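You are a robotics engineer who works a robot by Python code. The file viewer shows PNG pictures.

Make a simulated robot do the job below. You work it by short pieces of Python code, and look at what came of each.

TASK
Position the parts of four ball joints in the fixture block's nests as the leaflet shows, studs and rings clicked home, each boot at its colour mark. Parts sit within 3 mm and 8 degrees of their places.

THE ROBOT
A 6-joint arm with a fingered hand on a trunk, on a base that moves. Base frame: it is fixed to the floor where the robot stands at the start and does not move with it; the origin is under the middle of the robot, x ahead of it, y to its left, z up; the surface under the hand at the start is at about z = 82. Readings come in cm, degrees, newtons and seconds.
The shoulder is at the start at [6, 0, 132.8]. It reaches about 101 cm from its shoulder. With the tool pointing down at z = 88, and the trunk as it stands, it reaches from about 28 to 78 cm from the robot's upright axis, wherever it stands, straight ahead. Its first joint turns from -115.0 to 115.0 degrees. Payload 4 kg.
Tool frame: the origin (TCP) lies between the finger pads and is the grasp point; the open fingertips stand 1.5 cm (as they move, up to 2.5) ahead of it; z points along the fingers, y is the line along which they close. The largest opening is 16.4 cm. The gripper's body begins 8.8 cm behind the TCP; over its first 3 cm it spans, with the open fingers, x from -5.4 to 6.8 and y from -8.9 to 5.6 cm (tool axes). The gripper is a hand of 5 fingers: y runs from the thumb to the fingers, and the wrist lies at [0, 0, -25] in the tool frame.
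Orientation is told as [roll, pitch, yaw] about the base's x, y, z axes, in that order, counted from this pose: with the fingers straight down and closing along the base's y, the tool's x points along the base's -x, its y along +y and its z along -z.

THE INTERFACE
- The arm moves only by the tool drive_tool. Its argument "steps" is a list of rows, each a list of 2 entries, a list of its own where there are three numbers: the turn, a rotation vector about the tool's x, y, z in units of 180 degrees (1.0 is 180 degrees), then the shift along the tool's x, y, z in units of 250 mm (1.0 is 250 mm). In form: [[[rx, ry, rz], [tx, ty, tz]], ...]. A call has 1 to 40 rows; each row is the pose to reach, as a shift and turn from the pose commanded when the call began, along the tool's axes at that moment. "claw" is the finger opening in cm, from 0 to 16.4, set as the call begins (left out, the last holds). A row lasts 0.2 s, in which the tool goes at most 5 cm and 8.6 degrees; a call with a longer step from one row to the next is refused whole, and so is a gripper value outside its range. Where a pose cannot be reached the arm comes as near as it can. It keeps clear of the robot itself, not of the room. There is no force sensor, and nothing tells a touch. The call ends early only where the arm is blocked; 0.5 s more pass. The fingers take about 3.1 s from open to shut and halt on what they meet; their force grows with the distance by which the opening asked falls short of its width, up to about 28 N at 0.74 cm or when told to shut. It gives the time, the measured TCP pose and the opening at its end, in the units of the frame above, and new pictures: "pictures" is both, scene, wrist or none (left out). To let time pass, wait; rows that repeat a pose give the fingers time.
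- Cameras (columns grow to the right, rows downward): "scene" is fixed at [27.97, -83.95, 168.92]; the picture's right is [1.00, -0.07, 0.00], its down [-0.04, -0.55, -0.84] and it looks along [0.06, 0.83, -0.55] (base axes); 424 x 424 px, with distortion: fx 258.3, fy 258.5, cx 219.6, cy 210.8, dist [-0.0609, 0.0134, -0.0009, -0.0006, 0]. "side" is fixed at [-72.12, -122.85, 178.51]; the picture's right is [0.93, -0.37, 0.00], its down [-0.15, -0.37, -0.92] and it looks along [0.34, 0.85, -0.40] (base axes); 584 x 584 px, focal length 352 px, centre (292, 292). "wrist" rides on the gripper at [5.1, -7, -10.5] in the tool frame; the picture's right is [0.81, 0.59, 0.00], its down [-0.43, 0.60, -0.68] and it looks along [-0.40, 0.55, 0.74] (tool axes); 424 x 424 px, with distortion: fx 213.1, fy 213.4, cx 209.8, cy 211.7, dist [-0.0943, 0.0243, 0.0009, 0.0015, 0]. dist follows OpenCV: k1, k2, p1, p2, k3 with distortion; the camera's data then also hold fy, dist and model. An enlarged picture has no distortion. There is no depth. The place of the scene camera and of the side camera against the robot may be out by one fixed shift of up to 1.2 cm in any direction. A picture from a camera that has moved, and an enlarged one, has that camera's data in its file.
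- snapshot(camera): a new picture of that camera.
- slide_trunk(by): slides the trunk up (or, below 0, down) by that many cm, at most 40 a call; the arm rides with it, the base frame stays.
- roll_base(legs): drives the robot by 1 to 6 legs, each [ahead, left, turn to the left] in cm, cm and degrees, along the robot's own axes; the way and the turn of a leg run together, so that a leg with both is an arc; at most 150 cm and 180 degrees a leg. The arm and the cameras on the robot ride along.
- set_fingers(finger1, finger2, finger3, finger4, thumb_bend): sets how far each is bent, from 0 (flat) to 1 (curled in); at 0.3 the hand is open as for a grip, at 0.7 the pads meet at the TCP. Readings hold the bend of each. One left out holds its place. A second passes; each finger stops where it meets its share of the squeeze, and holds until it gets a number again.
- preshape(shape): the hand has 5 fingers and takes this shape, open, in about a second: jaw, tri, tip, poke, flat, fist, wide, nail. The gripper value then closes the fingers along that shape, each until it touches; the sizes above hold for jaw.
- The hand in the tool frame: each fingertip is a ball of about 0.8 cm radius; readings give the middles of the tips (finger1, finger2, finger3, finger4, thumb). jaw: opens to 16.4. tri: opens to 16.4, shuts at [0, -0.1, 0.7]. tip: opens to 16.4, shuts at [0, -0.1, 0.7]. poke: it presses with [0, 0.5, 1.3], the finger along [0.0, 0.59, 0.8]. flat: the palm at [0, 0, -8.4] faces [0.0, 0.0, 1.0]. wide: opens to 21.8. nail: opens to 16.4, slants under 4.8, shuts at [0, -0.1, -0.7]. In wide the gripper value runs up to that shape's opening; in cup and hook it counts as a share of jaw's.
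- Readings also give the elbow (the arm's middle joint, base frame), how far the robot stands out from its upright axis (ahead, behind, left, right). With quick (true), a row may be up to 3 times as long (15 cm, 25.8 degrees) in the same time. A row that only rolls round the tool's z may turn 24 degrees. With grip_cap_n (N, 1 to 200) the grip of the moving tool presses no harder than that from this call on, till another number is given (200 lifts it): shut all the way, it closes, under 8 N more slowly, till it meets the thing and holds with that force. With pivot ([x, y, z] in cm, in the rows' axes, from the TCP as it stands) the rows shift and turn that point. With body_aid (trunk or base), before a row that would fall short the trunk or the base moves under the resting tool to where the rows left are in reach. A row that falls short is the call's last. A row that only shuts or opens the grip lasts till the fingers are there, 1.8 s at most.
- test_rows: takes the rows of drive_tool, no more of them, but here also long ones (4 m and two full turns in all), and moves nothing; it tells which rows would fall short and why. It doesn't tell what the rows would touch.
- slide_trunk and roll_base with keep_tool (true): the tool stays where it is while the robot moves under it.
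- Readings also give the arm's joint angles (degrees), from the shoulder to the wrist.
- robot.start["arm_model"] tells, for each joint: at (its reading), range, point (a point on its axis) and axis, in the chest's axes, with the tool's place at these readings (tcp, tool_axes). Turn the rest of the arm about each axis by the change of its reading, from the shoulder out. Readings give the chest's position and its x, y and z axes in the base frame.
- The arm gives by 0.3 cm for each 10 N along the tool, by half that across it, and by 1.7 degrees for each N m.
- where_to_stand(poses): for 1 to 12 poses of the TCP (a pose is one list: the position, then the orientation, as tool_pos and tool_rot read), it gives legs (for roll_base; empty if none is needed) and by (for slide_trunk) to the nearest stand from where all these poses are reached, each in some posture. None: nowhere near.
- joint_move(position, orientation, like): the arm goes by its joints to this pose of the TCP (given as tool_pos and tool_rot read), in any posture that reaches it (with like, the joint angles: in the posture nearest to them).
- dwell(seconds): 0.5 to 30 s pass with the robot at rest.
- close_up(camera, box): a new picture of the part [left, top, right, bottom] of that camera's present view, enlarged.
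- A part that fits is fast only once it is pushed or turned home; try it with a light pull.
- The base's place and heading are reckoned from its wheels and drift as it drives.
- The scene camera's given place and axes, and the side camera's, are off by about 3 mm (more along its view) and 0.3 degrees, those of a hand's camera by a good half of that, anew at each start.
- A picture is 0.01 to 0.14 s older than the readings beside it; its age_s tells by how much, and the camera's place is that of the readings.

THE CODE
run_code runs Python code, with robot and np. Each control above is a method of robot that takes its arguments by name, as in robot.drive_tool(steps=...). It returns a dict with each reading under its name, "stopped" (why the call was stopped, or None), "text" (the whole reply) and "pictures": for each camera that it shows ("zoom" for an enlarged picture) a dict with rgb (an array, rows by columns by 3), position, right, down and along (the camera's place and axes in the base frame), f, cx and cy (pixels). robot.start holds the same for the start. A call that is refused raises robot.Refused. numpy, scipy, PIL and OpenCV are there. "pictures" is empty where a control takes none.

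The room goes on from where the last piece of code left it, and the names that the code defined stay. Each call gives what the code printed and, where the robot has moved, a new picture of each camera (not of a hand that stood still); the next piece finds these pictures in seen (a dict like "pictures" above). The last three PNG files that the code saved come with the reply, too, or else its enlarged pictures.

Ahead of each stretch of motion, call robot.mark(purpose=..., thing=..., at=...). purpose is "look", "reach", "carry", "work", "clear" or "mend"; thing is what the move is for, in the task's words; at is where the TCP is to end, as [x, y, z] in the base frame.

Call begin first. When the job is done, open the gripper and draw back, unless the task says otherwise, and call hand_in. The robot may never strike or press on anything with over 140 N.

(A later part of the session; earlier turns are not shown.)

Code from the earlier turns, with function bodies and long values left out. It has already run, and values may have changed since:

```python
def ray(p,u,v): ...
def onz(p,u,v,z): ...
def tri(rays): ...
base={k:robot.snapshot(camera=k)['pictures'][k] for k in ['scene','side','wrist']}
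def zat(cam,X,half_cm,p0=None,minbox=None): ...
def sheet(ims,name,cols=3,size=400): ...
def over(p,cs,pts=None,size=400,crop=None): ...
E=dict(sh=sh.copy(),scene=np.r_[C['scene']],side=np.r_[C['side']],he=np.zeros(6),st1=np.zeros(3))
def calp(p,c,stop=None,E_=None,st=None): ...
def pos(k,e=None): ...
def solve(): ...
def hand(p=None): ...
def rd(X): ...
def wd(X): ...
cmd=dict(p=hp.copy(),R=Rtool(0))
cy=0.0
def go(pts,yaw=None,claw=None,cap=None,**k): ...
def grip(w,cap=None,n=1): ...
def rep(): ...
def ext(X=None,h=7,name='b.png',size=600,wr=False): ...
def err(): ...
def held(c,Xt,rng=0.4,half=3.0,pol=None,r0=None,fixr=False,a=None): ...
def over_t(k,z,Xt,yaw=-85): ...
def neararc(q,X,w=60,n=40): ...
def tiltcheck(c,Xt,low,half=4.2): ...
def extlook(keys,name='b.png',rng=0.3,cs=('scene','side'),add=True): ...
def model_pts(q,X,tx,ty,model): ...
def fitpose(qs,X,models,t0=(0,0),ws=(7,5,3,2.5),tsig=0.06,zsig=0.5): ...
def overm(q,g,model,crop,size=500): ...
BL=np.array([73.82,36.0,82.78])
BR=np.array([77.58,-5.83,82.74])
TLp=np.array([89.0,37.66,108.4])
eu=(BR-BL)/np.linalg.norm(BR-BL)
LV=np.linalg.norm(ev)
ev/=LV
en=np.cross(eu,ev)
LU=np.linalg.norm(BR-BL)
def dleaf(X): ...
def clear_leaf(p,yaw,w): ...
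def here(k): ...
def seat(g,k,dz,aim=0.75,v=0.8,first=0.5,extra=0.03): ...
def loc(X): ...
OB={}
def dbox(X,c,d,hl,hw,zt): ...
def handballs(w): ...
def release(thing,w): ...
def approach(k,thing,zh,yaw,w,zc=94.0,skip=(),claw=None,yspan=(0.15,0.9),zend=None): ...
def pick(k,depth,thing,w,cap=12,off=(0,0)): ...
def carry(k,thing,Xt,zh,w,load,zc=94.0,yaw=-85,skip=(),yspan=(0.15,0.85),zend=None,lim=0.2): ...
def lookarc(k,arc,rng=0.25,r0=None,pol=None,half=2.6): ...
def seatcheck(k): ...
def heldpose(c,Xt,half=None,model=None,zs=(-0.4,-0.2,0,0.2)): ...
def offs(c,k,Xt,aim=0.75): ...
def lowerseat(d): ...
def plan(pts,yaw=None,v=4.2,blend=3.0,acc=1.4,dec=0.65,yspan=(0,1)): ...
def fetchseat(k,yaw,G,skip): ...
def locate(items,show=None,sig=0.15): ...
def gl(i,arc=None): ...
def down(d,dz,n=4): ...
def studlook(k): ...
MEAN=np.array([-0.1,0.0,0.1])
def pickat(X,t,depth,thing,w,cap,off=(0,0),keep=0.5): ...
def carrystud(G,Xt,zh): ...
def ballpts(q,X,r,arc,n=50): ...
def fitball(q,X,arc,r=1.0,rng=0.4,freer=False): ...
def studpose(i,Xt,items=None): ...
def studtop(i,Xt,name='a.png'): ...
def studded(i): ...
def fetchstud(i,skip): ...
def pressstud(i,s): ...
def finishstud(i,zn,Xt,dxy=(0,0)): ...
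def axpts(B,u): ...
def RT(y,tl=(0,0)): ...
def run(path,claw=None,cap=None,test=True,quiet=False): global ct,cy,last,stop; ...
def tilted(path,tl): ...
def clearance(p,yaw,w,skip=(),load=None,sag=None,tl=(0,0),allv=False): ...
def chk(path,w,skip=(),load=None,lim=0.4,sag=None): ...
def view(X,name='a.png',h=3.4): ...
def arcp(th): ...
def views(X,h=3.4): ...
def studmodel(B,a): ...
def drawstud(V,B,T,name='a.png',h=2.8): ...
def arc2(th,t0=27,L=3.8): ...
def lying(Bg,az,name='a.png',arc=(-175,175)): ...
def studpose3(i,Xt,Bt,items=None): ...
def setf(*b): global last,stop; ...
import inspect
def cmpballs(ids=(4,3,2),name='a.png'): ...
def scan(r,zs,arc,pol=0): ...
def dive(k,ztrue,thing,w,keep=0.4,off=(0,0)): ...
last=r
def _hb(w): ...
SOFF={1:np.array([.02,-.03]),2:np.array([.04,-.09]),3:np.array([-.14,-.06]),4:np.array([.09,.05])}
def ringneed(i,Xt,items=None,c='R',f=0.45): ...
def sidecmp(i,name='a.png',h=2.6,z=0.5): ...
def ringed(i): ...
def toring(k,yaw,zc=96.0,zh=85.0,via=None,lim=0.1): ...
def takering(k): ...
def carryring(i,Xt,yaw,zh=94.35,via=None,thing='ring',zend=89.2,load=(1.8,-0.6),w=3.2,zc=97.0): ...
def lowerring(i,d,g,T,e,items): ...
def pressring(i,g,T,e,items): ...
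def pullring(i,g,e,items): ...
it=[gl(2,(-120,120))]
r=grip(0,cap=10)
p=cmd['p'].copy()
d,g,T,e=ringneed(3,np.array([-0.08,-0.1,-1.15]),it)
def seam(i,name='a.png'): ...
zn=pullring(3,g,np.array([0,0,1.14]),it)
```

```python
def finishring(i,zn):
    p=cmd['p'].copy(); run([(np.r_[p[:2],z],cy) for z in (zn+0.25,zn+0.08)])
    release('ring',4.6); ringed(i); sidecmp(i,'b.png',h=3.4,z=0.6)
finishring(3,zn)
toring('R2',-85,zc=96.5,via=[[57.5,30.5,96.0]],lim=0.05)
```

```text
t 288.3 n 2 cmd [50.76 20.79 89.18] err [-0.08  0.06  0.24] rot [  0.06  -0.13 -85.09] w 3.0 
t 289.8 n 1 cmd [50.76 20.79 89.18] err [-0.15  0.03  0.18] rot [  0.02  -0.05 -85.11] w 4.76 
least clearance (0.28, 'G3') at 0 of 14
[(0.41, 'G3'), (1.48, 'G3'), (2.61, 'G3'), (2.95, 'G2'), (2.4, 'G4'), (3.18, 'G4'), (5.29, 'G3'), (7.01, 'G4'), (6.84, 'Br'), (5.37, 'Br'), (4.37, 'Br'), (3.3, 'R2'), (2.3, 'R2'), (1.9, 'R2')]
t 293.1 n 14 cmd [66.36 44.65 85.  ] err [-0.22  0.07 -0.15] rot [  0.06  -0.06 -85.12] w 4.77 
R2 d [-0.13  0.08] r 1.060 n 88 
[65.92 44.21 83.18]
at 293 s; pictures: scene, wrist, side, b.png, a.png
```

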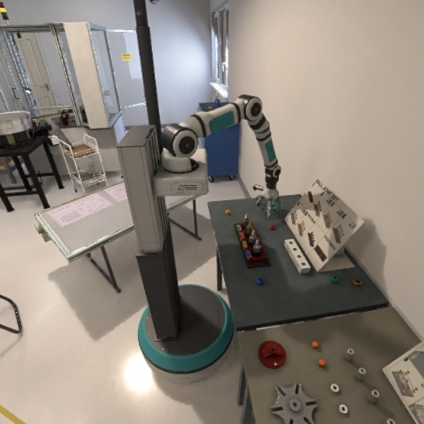

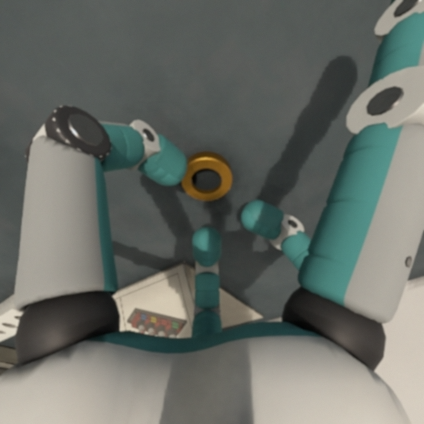

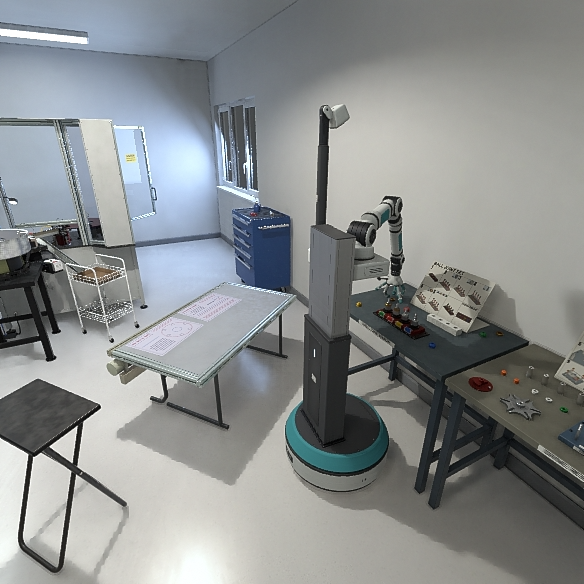

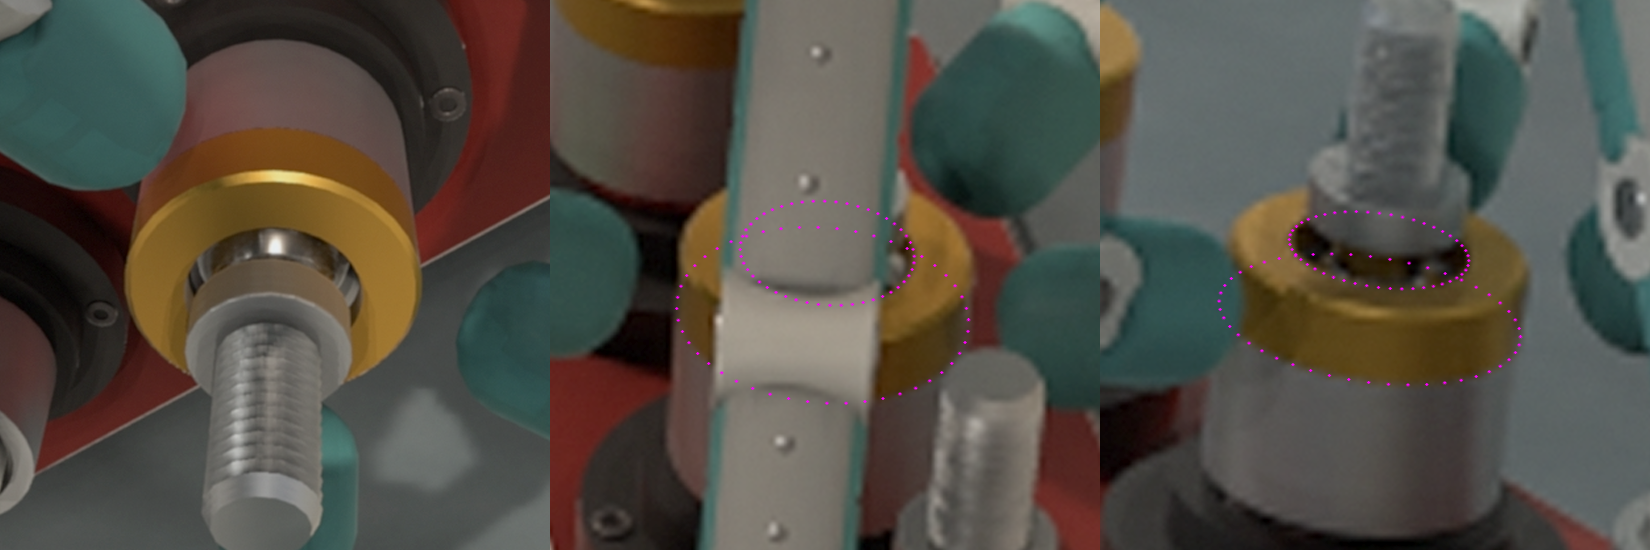

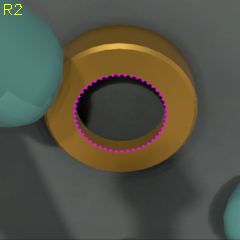

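```python
def takering(k,aim=-0.95):
    dive(k,E['cR'][0]+aim,'ring',None,off=(-0.03,-0.05))
    hp,hR=hand(); g=heldpose('R',hR.T@(rd(pos(k))-hp),zs=(0,)); print(last['fingertips'])
    dz=float(np.clip(aim-g['tool'][2],-0.3,0.2)); dxy=(g['X']-hp)[:2]; dxy=dxy*0.6 if np.linalg.norm(dxy)>0.25 else dxy*0
    if abs(dz)>0.07 or abs(dxy).max()>0:
        p=cmd['p']+[dxy[0],dxy[1],dz]; r=run([(p,cy),(p,cy)],0,5,test=False)
    else: r=grip(0,cap=5)
    print(r['fingertips']); OB.pop(k,None)
    g=heldpose('R',g['tool'],zs=(-0.1,0,0.1)); sheet([g['im']],'a.png',1,500); return g
g=takering('R2')
```

```text
t 294.4 n 5 cmd [66.42 44.65 82.21] err [ 0.02 -0.   -0.02] rot [  0.01  -0.13 -85.09] w 4.77 
held R top [66.29 44.65 83.15] tool [ 0.01 -0.15 -0.96] lean deg [-0.06  0.14] bottom [66.29 44.65 82.2 ] n 185/215 rms 0.26 [185]
[[11.19, -3.71, -1.16], [1.95, 2.49, -0.71], [-1.91, 2.49, -0.72], [-11.28, -3.7, -1.17], [-0.01, -3.06, -0.86]]
t 295.9 n 1 cmd [66.42 44.65 82.21] err [-0.01 -0.02 -0.01] rot [  0.    -0.1  -85.09] w 3.14 
[[10.6, -3.43, -0.53], [1.3, 1.78, -0.72], [-1.37, 1.76, -0.78], [-10.58, -3.41, -0.53], [0.0, -2.44, -0.71]]
held R top [66.24 44.64 83.21] tool [ 0.02 -0.17 -1.01] lean deg [-0.86  1.09] bottom [66.25 44.63 82.26] n 173/215 rms 0.27 [173, 172, 172]
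at 296 s; pictures: scene, wrist, side, a.png
```

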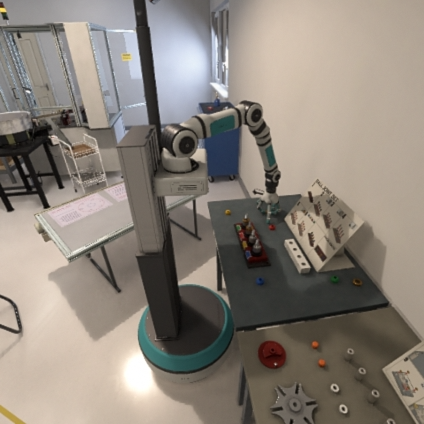

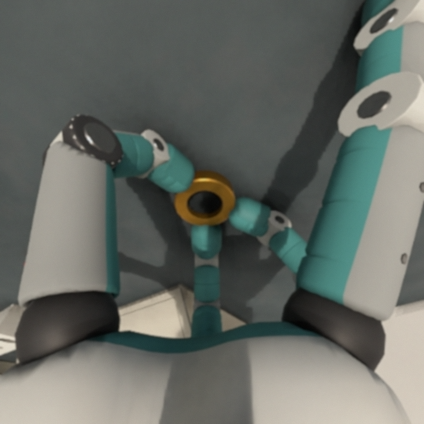

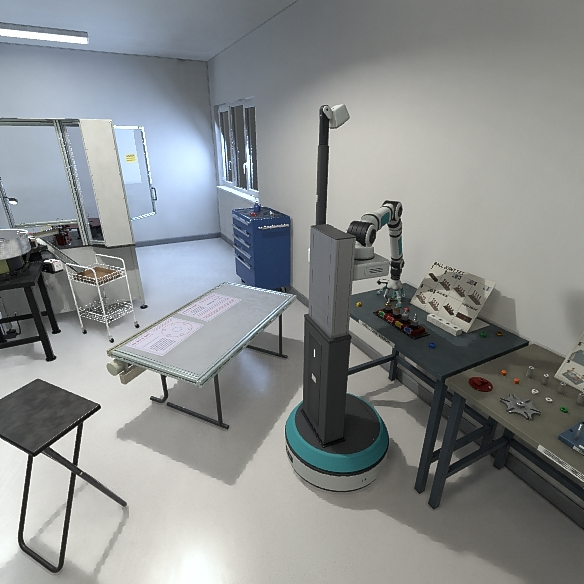

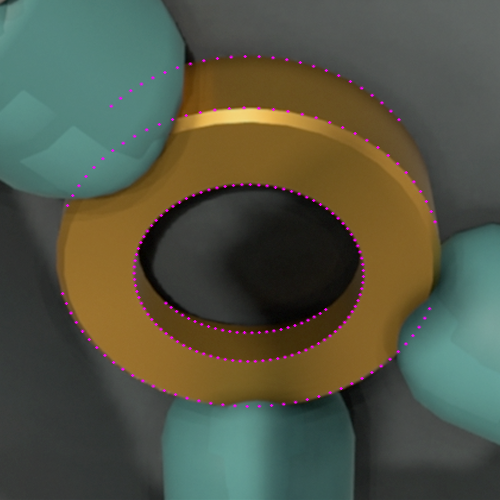

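```python
Xt=g['tool']; carryring(2,Xt,-85)
d,g,T,e=ringneed(2,Xt,[gl(2,(-80,110)),gl(1,(-120,120))]); Xt=g['tool']; sheet([g['im']],'a.png',1,500); view(g['X']-[0,0,1.5],'b.png',4)
```

```text
least clearance (1.5, 'G3') at 17 of 18
[(1.81, 'Br'), (1.9, 'Br'), (2.76, 'Br'), (4.28, 'Br'), (4.78, 'Br'), (6.39, 'Br'), (7.73, 'G4'), (6.43, 'G3'), (5.04, 'G4'), (4.12, 'G4'), (2.66, 'G2'), (2.1, 'G4'), (1.99, 'G4'), (2.06, 'G1'), (2.22, 'G1'), (1.71, 'G2'), (0.86, 'G2'), (0.51, 'G2')]
t 299.9 n 18 cmd [51.54 13.7  94.33] err [-0.03  0.04  0.19] rot [  0.11  -0.08 -85.14] w 3.13 
[[9.35, -3.15, 0.19], [1.39, 1.84, -0.77], [-1.27, 1.77, -0.64], [-9.44, -3.14, 0.24], [0.0, -2.44, -0.71]]
locate [-0.02  0.02  0.12] [(43, 0.31), (56, 0.44)]
held R top [51.31 13.77 95.51] tool [ 0.04 -0.19 -0.99] lean deg [-1.88 -0.19] bottom [51.34 13.78 94.56] n 162/215 rms 0.31 [160, 162]
need [-0.1  -0.03] bottom over housing 5.23 true err [-0.01  0.03  0.07]
at 300 s; pictures: scene, wrist, side, c.png, a.png, b.png
```

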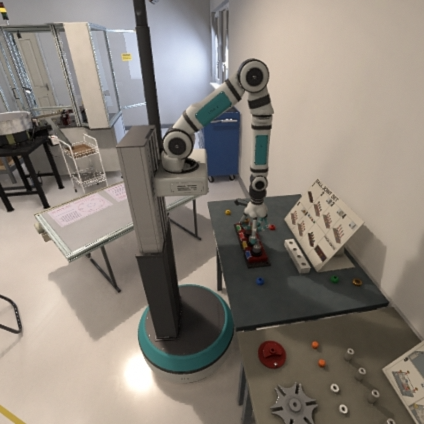

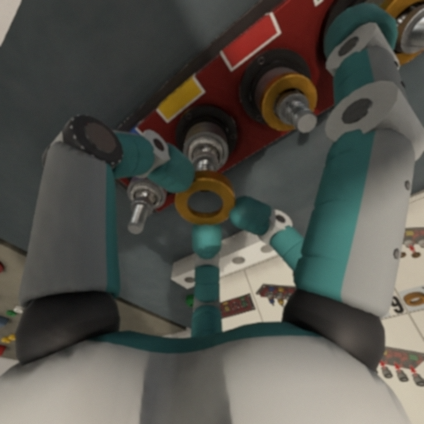

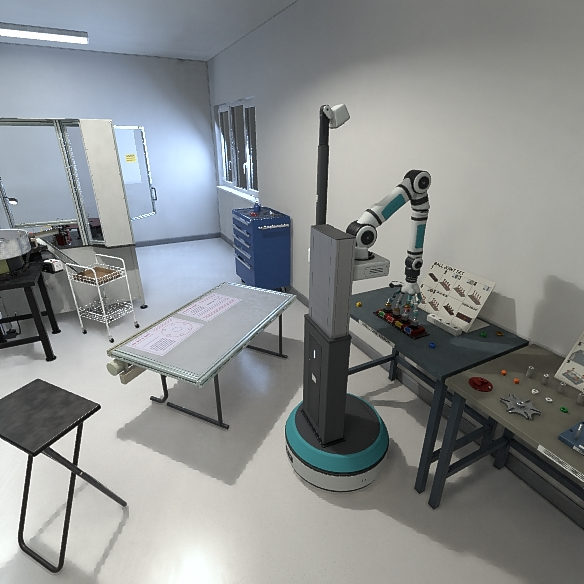

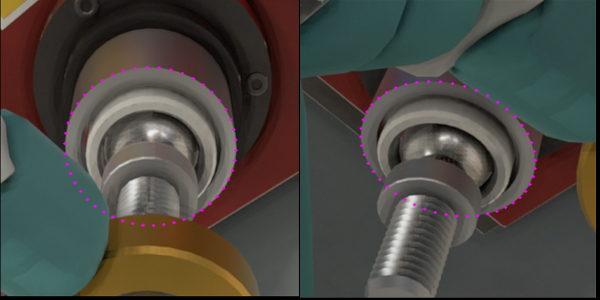

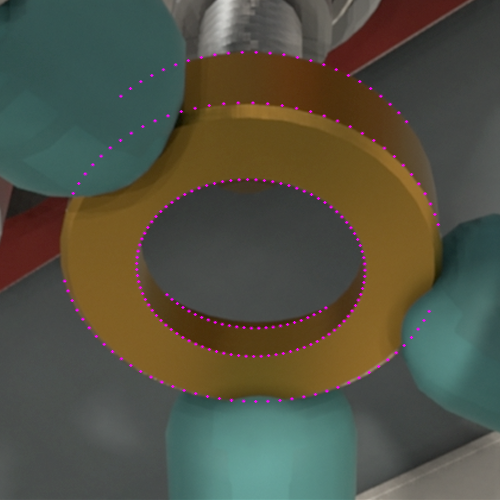

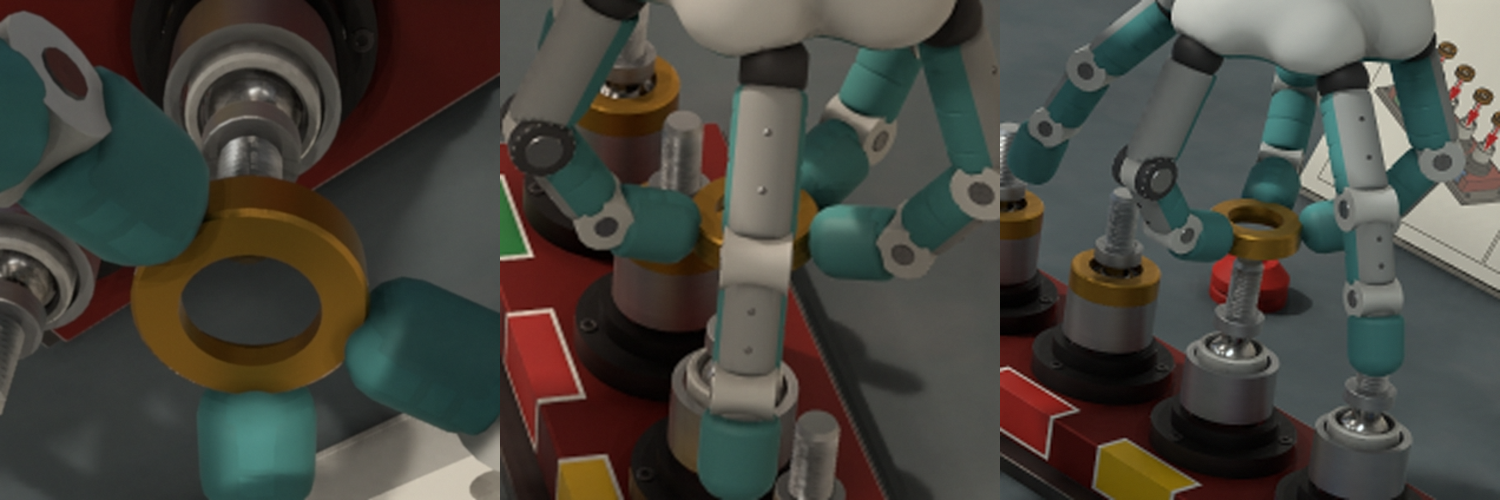

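```python
def lowerring(i,d,g,T,e,items):
    d=d+0.4*(e-MEAN)[:2]; dz=(T[2]+1.95)-g['bot'][2]+0.5*(e-MEAN)[2]; assert abs(d).max()<0.45
    p=cmd['p'].copy(); go([p+[d[0],d[1],-0.5],p+[d[0],d[1],dz]],v=1.0,blend=0.3,dec=0.3)
    t=locate(items,show='c.png'); hp,hR=hand(); T=rd(pos('G%d'%i))+t; M=hp+hR@(g['tool']+[0,0,0.3]); e=err()-t
    g2=heldpose('R',g['tool'],zs=(0,)); d=T[:2]+0.3*SOFF[i]-(0.7*M+0.3*g2['X'])[:2]; gap=M[2]-0.65-T[2]; print('need',d,'gap %.2f'%gap,'true err',e,last['fingertips'])
    d=d+0.3*(e-MEAN)[:2]; assert abs(d).max()<0.3; gap=gap-0.5*(e-MEAN)[2]-0.2; p=cmd['p'].copy()
    run([(p+[d[0]*a,d[1]*a,-z*gap],cy) for a,z in ((0.8,0.07),(1,0.22),(1,0.45),(1,0.68),(1,0.88),(1,1))]); print(last['fingertips'])
lowerring(2,d,g,T,e,[gl(2,(-50,70)),gl(1,(-120,120))]); it=[gl(1,(-120,120))]
d,g,T,e=ringneed(2,Xt,it); sidecmp(2,'b.png')
```

```text
t 301.6 n 6 cmd [51.47 13.68 91.04] err [-0.15  0.02 -0.07] rot [  0.08  -0.12 -85.13] w 3.14 
locate [-0.11  0.04 -0.04] [(17, 0.18), (62, 0.27)]
held R top [51.12 13.71 91.98] tool [ 0.03 -0.2  -1.01] lean deg [-2.33 -0.6 ] bottom [51.16 13.72 91.03] n 137/215 rms 0.44 [137]
need [0.   0.05] gap 1.83 true err [-0.04 -0.02 -0.03] [[9.38, -3.1, 0.33], [1.4, 1.7, -0.76], [-1.31, 1.81, -0.81], [-9.44, -3.14, 0.24], [0.0, -2.44, -0.71]]
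t 303.1 n 6 cmd [51.49 13.72 89.34] err [-0.19 -0.09 -0.01] rot [ -0.09  -0.15 -85.08] w 3.14 
[[9.32, -2.94, 0.27], [1.4, 1.7, -0.76], [-1.31, 1.81, -0.81], [-9.44, -3.14, 0.24], [0.0, -2.44, -0.71]]
locate [-0.05 -0.01 -0.01] [(49, 0.19)]
held R top [51.15 13.65 90.26] tool [ 0.03 -0.16 -0.92] lean deg [ 0.78 -0.34] bottom [51.13 13.66 89.31] n 111/215 rms 0.39 [104, 111]
need [0.05 0.06] bottom over housing 0.10 true err [-0.14 -0.08  0.  ]
at 303 s; pictures: scene, wrist, side, c.png, b.png
```

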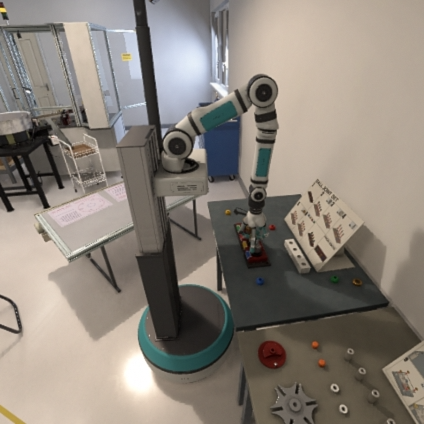

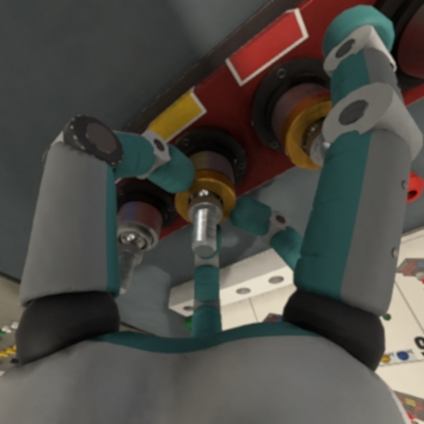

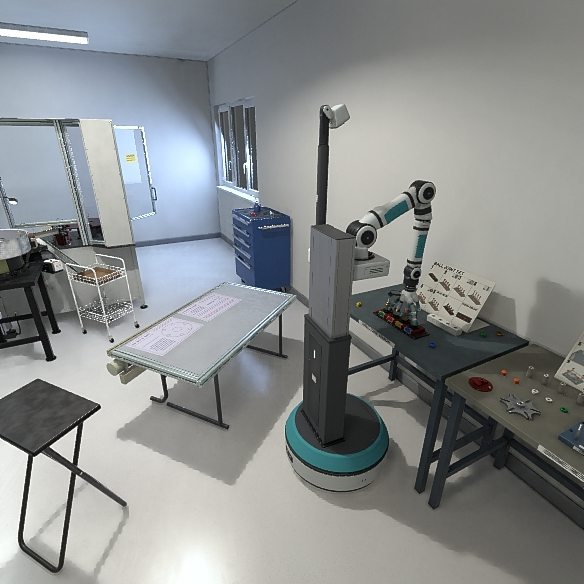

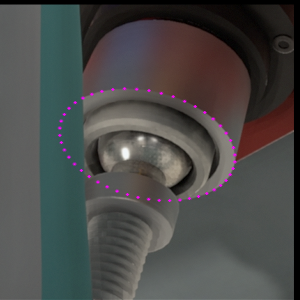

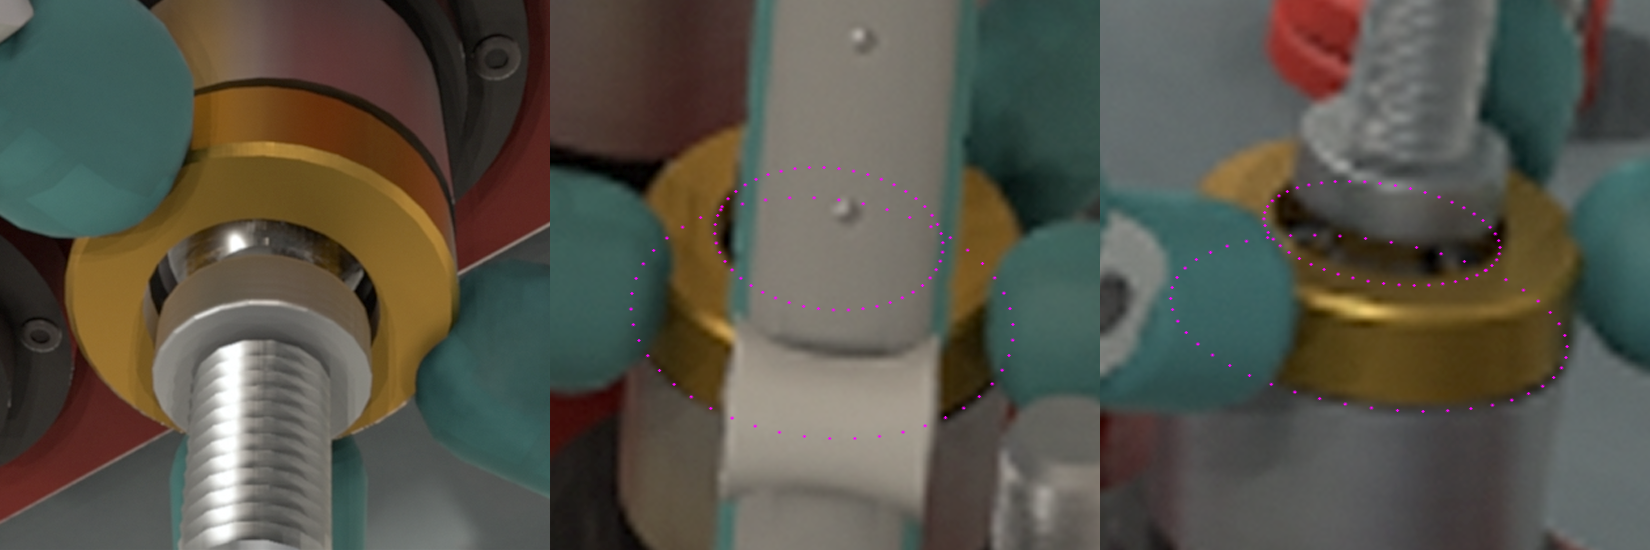

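```python
def pressring(i,g,T,e,items,F=1.1):
    p=cmd['p'].copy(); D=0.13+0.15+F-e[2]; robot.mark(purpose='work',thing='ring',at=(p-[0,0,0.25]).tolist())
    run([(p+[0,0,-z*D],cy) for z in (0.0,0.06,0.28,0.58,0.85,1.0)],0,200); print(last['fingertips'])
    d,g,T,e=ringneed(i,g['tool']-[0,0,0.15],items); seam(i); return g,T,e
g,T,e=pressring(2,g,T,e,it)
```

```text
t 304.8 n 6 cmd [51.49 13.72 87.97] err [-0.05 -0.05  0.97] rot [  0.08  -0.09 -85.11] w 3.31 
[[8.96, -2.94, 0.54], [1.29, 1.71, -0.98], [-1.35, 1.75, -0.92], [-8.93, -2.93, 0.47], [0.0, -2.4, -0.89]]
locate [ 0.07 -0.07  0.08] [(44, 0.19)]
held R top [51.33 13.67 90.21] tool [-0.   -0.11 -1.27] lean deg [1.94 0.08] bottom [51.29 13.66 89.26] n 101/215 rms 0.50 [101, 97]
need [-0.01 -0.01] bottom over housing -0.04 true err [-0.11  0.02  0.89]
at 305 s; pictures: scene, wrist, side, c.png, a.png
```

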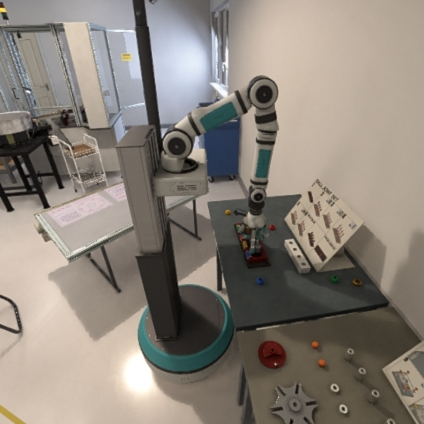

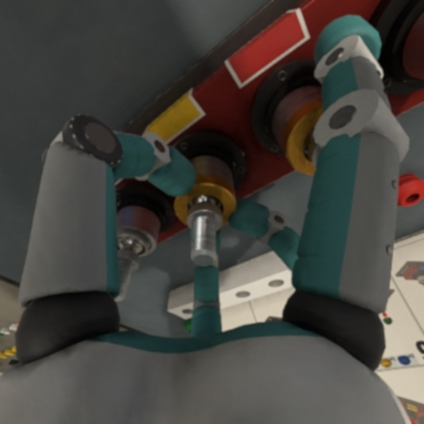

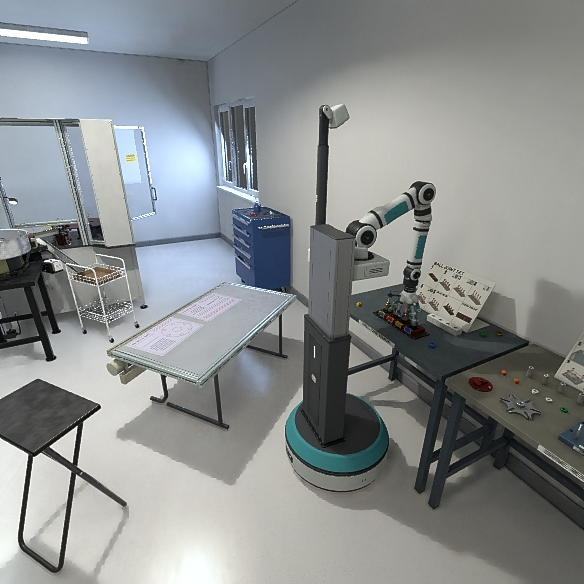

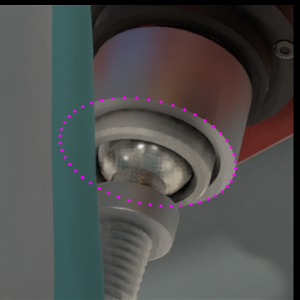

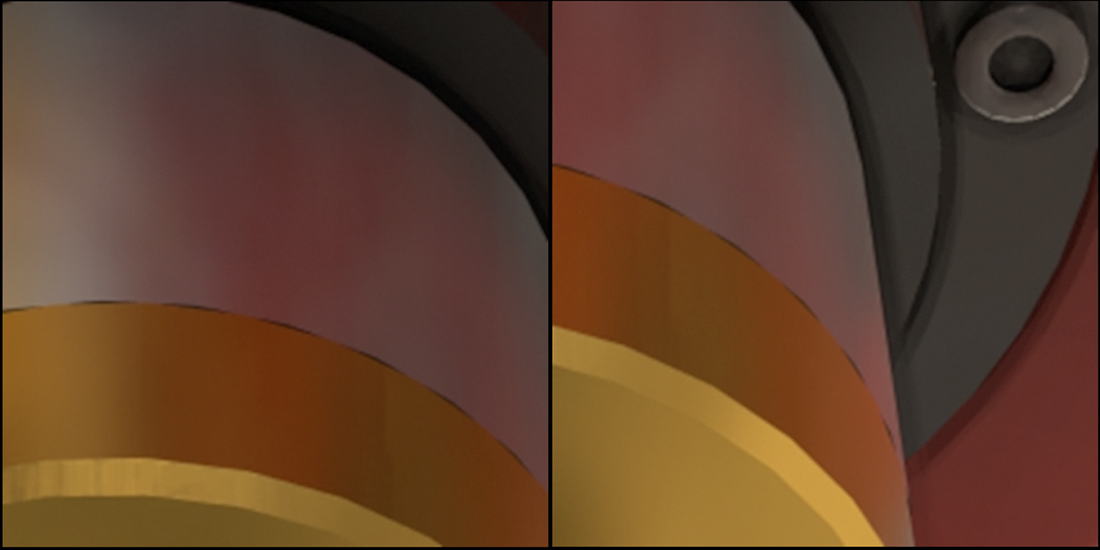

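```python
zn=pullring(2,g,np.array([0,0,0.98]),it); seam(2)
```

```text
t 305.9 n 3 cmd [51.49 13.72 89.41] err [-0.12 -0.04  0.02] rot [ -0.01  -0.13 -85.08] w 3.02 
[[8.92, -2.75, 0.54], [1.24, 1.79, -0.78], [-1.28, 1.7, -0.88], [-8.82, -2.9, 0.59], [0.0, -2.42, -0.77]]
locate [-0.02 -0.03 -0.02] [(48, 0.19)]
held R top [51.17 13.66 90.4 ] tool [-0.   -0.2  -0.97] lean deg [-0.08 -0.25] bottom [51.17 13.67 89.45] n 109/215 rms 0.50 [105, 109]
need [0.05 0.03] bottom over housing 0.25 true err [-0.11 -0.01  0.04]
at 306 s; pictures: scene, wrist, side, c.png, b.png, a.png
```

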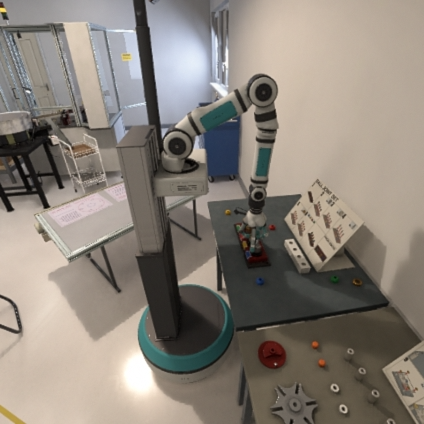

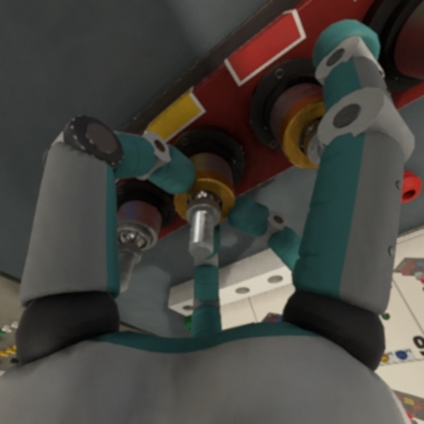

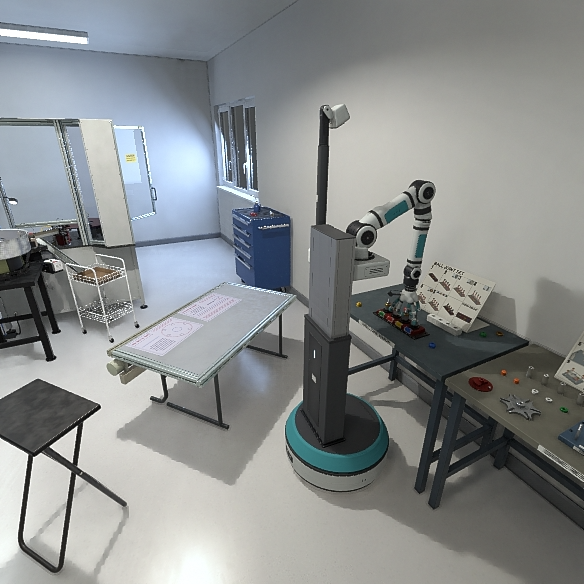

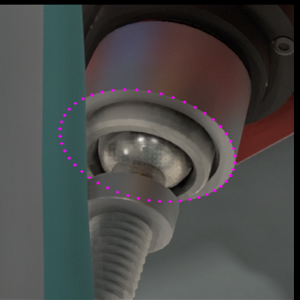

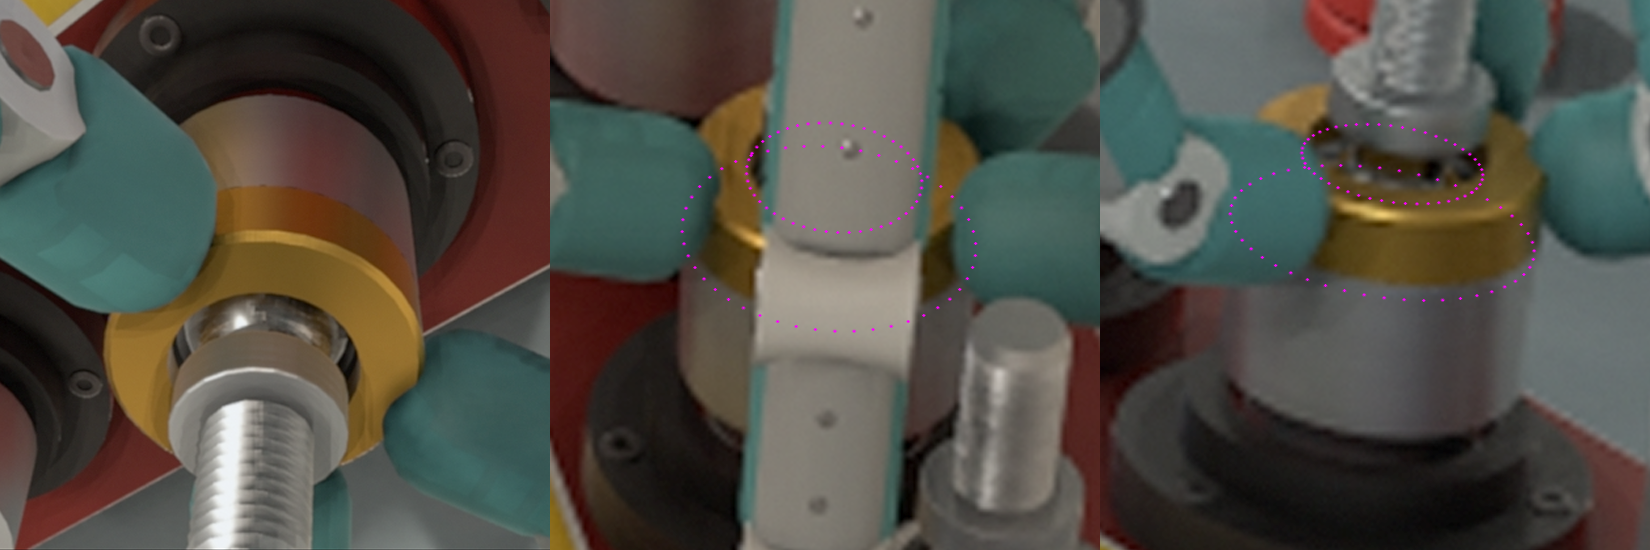

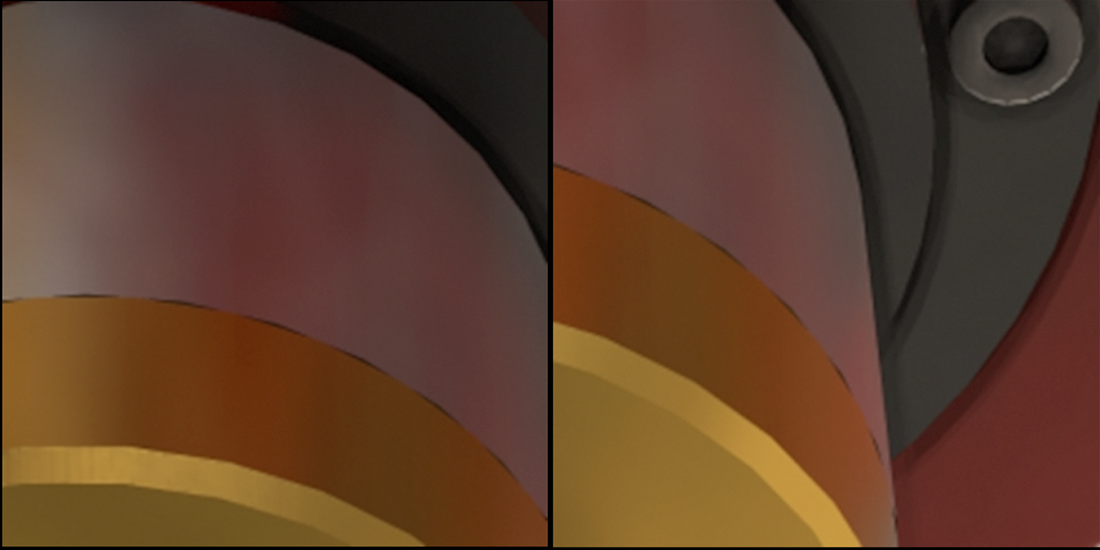

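```python
finishring(2,zn)
X=pos('R4')+[0,3,6]
qa=calp(zat('scene',X,26,calp(base['scene'],'scene')),'scene'); qb=calp(zat('side',X,26,calp(base['side'],'side')),'side')
sheet([qa,qb],'a.png',2,850)
print(BL,BR,TLp,LU,LV,eu,ev,en)
```

```text
t 306.6 n 2 cmd [51.49 13.72 89.01] err [ 0.04 -0.05  0.21] rot [  0.07  -0.13 -85.11] w 3.03 
t 308.1 n 1 cmd [51.49 13.72 89.01] err [ 0.01 -0.07  0.17] rot [  0.11  -0.12 -85.12] w 4.82 
[73.82 36.   82.78] [77.58 -5.83 82.74] [ 89.    37.66 108.4 ] 41.99866783601594 29.823997347698523 [ 0.09 -1.   -0.  ] [0.51 0.05 0.86] [-0.86 -0.08  0.51]
at 308 s; pictures: scene, wrist, side, b.png, a.png
```

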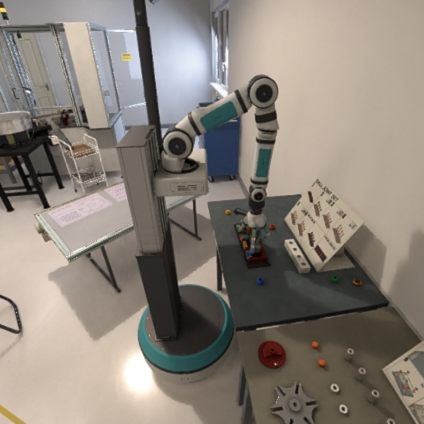

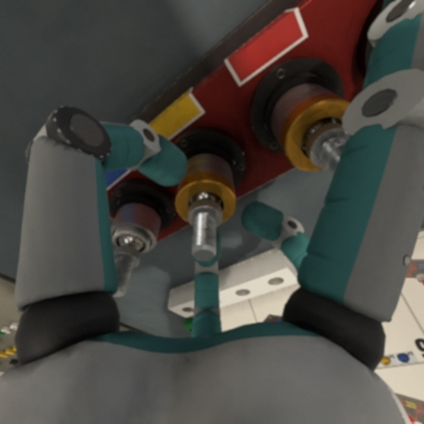

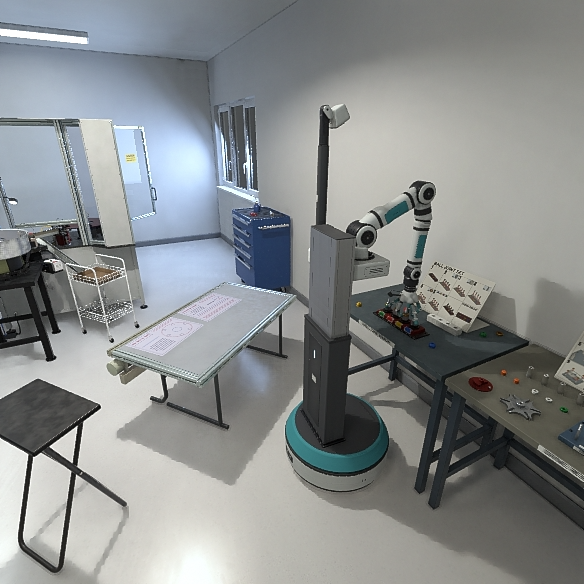

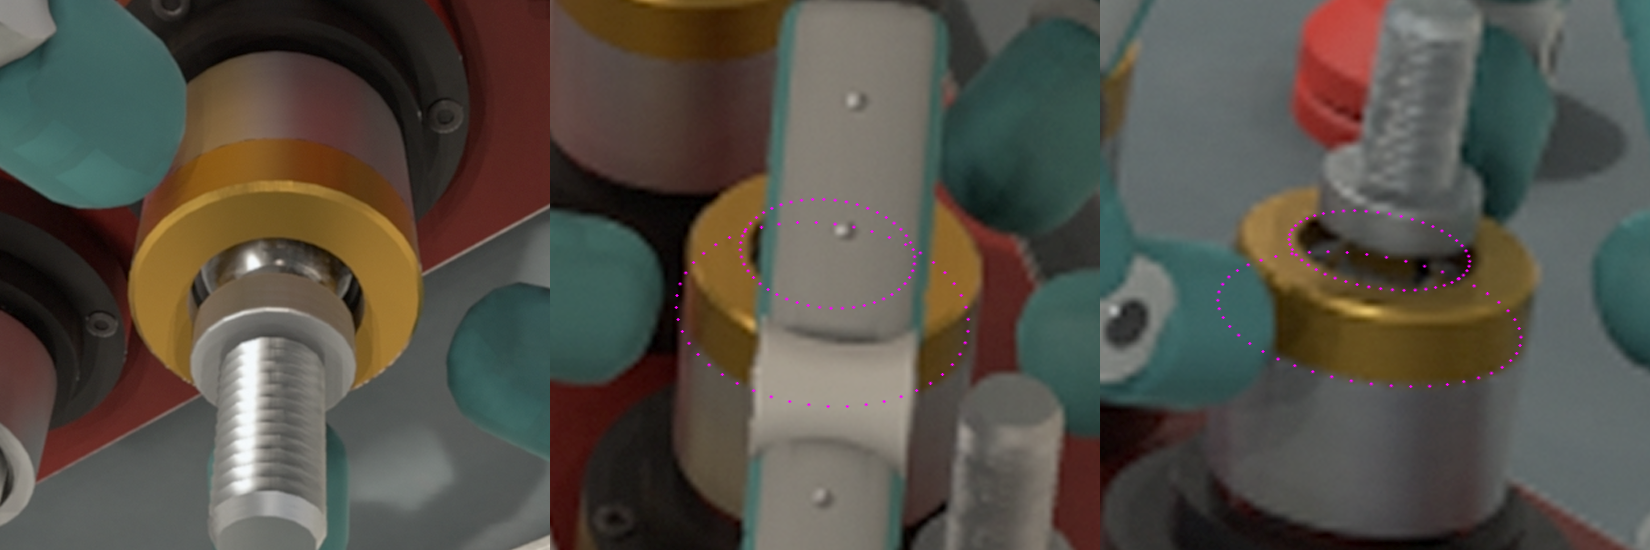

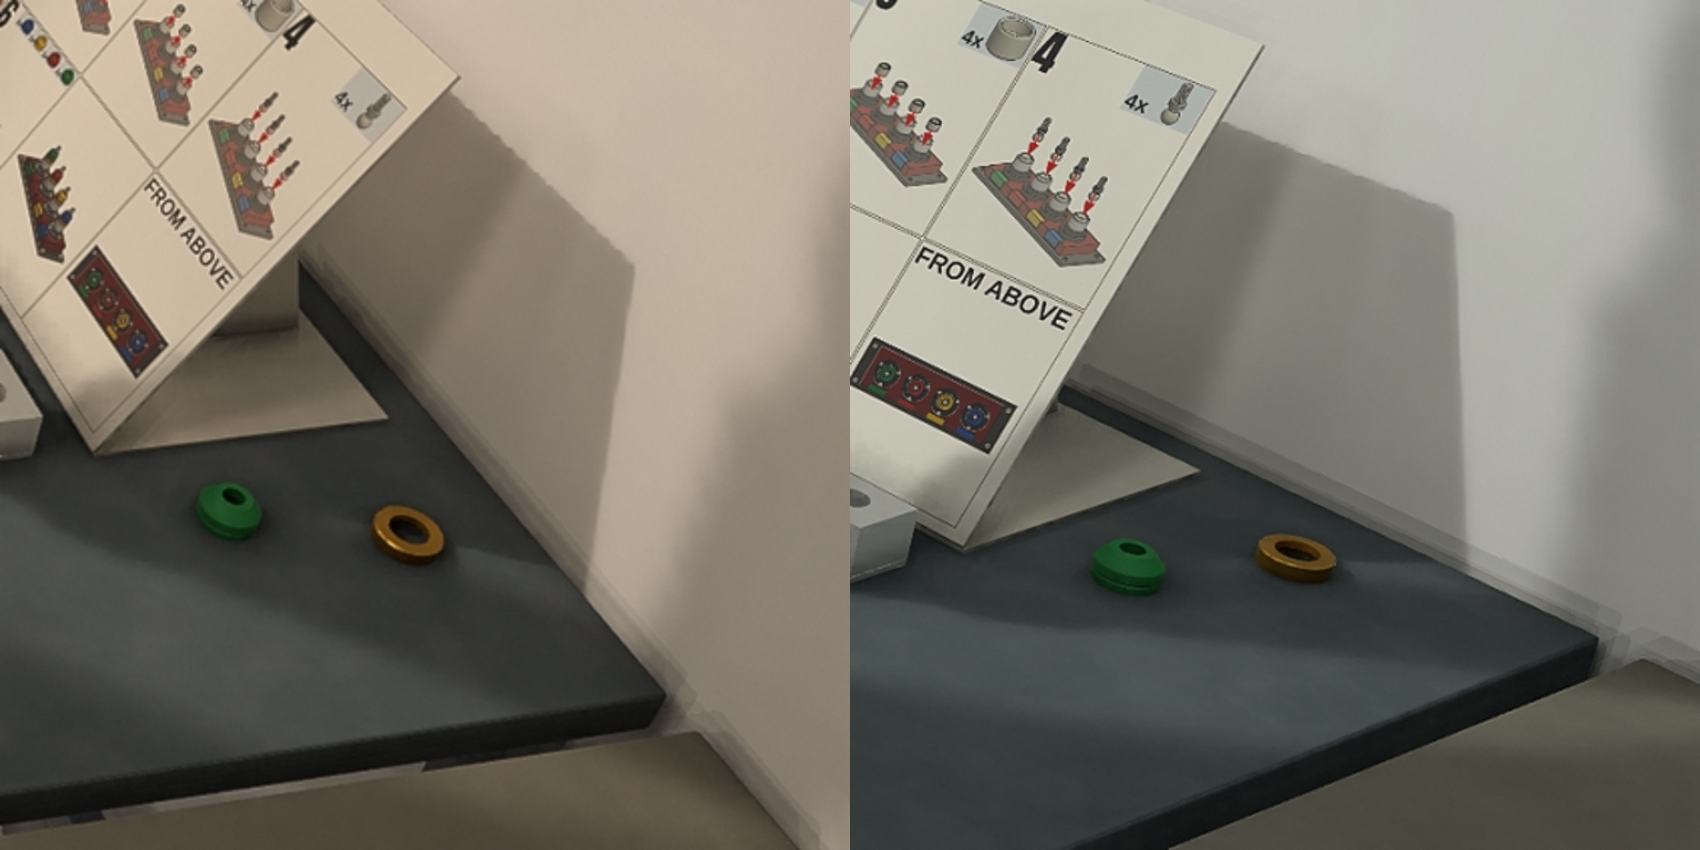

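```python
def tri2(a,b):
    ka=qa['rgb'].shape[0]/850; kb=qb['rgb'].shape[0]/850
    return tri([ray(qa,a[0]*ka,a[1]*ka),ray(qb,b[0]*kb,b[1]*kb)])
for n,a,b in (('wall shadow',(633,265),(602,211)),('table corner',(665,693),(747,637)),('plate corner',(387,418),(349,470)),('leaf top',(458,77),(412,46)),('leaf foot',(95,452),(113,545)),('ring',(405,527),(447,549)),('shadow kink',(528,163),(443,148))):
    print(n,tri2(a,b))
ka=qa['rgb'].shape[0]/850
for uv in ((300,262),(585,592),(298,325)): print(onz(qa,uv[0]*ka,uv[1]*ka,82.25))
extlook(['R4','Bg','Bb'],name='c.png',rng=0.3); solve(); print(pos('R4'),pos('Bg'),pos('Bb'))
```

```text
wall shadow (array([101.22, -10.38, 100.39]), [0.01, 0.01])
table corner (array([101.44, -23.52,  82.08]), [0.0, 0.0])
plate corner (array([96.51, -3.8 , 82.56]), [0.03, 0.03])
leaf top (array([ 92.49,  -4.05, 108.59]), [0.01, 0.01])
leaf foot (array([77.55, -5.46, 82.75]), [0.07, 0.07])
ring (array([ 92.5 , -12.99,  83.49]), [0.05, 0.05])
shadow kink (array([100.8 ,  -1.34, 100.25]), [0.08, 0.08])
[98.2  10.72 82.25]
[101.01 -17.03  82.25]
[95.18  4.78 82.25]
R4 scene d [-0.    0.01] r 1.066 n 90 
R4 side d [-0.   -0.01] r 1.056 n 90 
Bg scene d [0.   0.01] r 0.626 n 90 
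Bg side d [-0.01 -0.01] r 0.617 n 90 
Bb scene d [0.   0.01] r 0.625 n 90 
Bb side d [-0.02 -0.01] r 0.619 n 90 
[ 92.86 -12.83  83.18] [ 83.38 -10.62  84.14] [50.62 -9.02 84.14]
at 308 s; pictures: c.png
```

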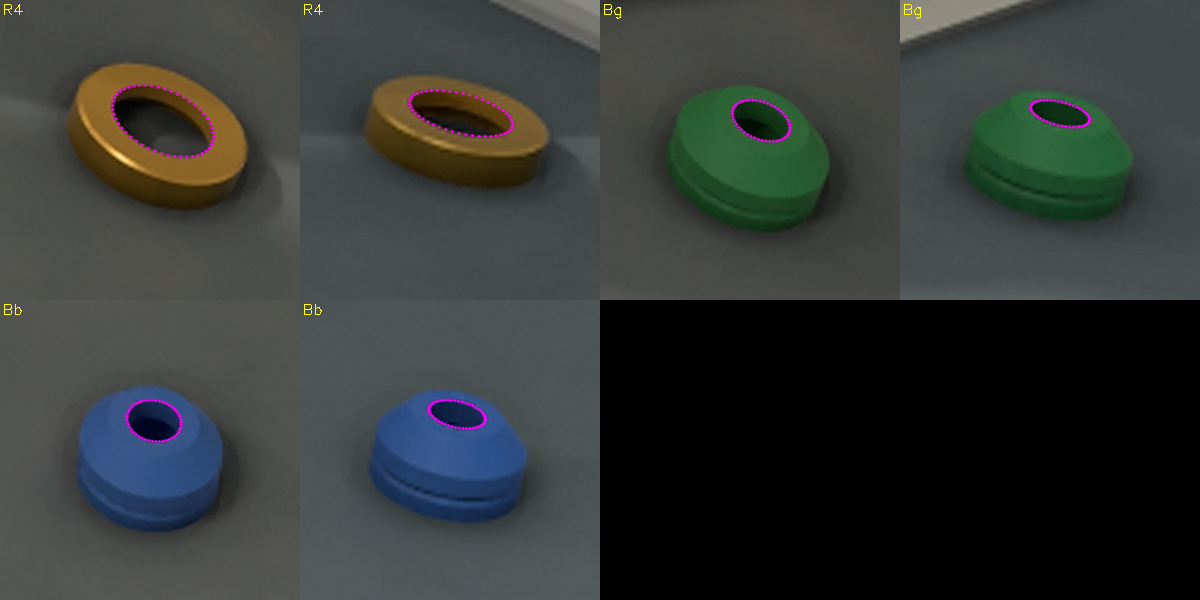

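```python
src=inspect.getsource(clearance).replace("D={'leaf':dleaf(X),","D={'wall':(np.array([101.25,-10.4])-X[:,:2])@np.array([0.996,0.091]),'foot':dbox(X,np.array([85.1,16.3]),fd,21,9.6,82.6),'leaf':dleaf(X),")
exec(src)
X=rd(pos('R4'))
for y in range(-130,-25,8):
    print(y,[clearance([X[0],X[1],z],y,4.7,['R4'],None,True,(0,0),True)[:2] for z in (82.2,85,88)])
hp,hR=hand(); W=wd(hp)+[0,0,21]
qs=[calp(zat(c,W,16,calp(base[c],c)),c) for c in ('scene','side')]
sheet([over(q,[(wd(hp)+[0,0,25],6.3),(wd(hp)+[0,0,20],5),(wd(hp)+[0,0,15],4)],size=700,crop=(W,16)) for q in qs],'a.png',2,700)
```

```text
-130 [[(-0.6, 'foot'), (0.22, 'wall')], [(0.22, 'wall'), (0.85, 'foot')], [(0.22, 'wall'), (0.36, 'leaf')]]
-122 [[(-1.05, 'foot'), (0.13, 'wall')], [(0.13, 'wall'), (0.8, 'foot')], [(-0.71, 'leaf'), (0.13, 'wall')]]
-114 [[(-1.05, 'foot'), (0.18, 'wall')], [(-0.2, 'leaf'), (0.18, 'wall')], [(-1.73, 'leaf'), (0.18, 'wall')]]
-106 [[(-1.05, 'foot'), (0.32, 'leaf')], [(-1.04, 'leaf'), (0.37, 'wall')], [(-1.52, 'leaf'), (0.37, 'wall')]]
-98 [[(-1.05, 'foot'), (-0.13, 'leaf')], [(-0.76, 'leaf'), (0.7, 'wall')], [(-0.42, 'leaf'), (0.7, 'wall')]]
-90 [[(-1.05, 'foot'), (0.23, 'leaf')], [(0.15, 'leaf'), (0.8, 'foot')], [(0.77, 'leaf'), (1.16, 'wall')]]
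-82 [[(-1.03, 'foot'), (1.16, 'leaf')], [(0.8, 'foot'), (1.28, 'leaf')], [(1.33, 'wall'), (1.98, 'leaf')]]
-74 [[(-0.48, 'foot'), (0.83, 'wall')], [(0.83, 'wall'), (0.89, 'foot')], [(0.83, 'wall'), (2.41, 'leaf')]]
-66 [[(-0.45, 'foot'), (0.45, 'wall')], [(0.45, 'wall'), (1.19, 'foot')], [(0.45, 'wall'), (1.58, 'leaf')]]
-58 [[(-0.36, 'foot'), (0.22, 'wall')], [(0.22, 'wall'), (1.76, 'foot')], [(0.22, 'wall'), (0.63, 'leaf')]]
-50 [[(0.13, 'wall'), (0.49, 'Bg')], [(0.13, 'wall'), (0.53, 'Bg')], [(0.13, 'wall'), (0.25, 'leaf')]]
-42 [[(-0.8, 'Bg'), (0.18, 'wall')], [(-0.65, 'Bg'), (0.18, 'wall')], [(0.18, 'wall'), (1.39, 'leaf')]]
-34 [[(-1.08, 'Bg'), (0.37, 'wall')], [(-0.74, 'Bg'), (0.37, 'wall')], [(0.37, 'wall'), (2.26, 'Bg')]]
-26 [[(-1.08, 'Bg'), (-0.18, 'wall')], [(-0.74, 'Bg'), (-0.18, 'wall')], [(-0.18, 'wall'), (2.26, 'Bg')]]
at 308 s; pictures: a.png
```

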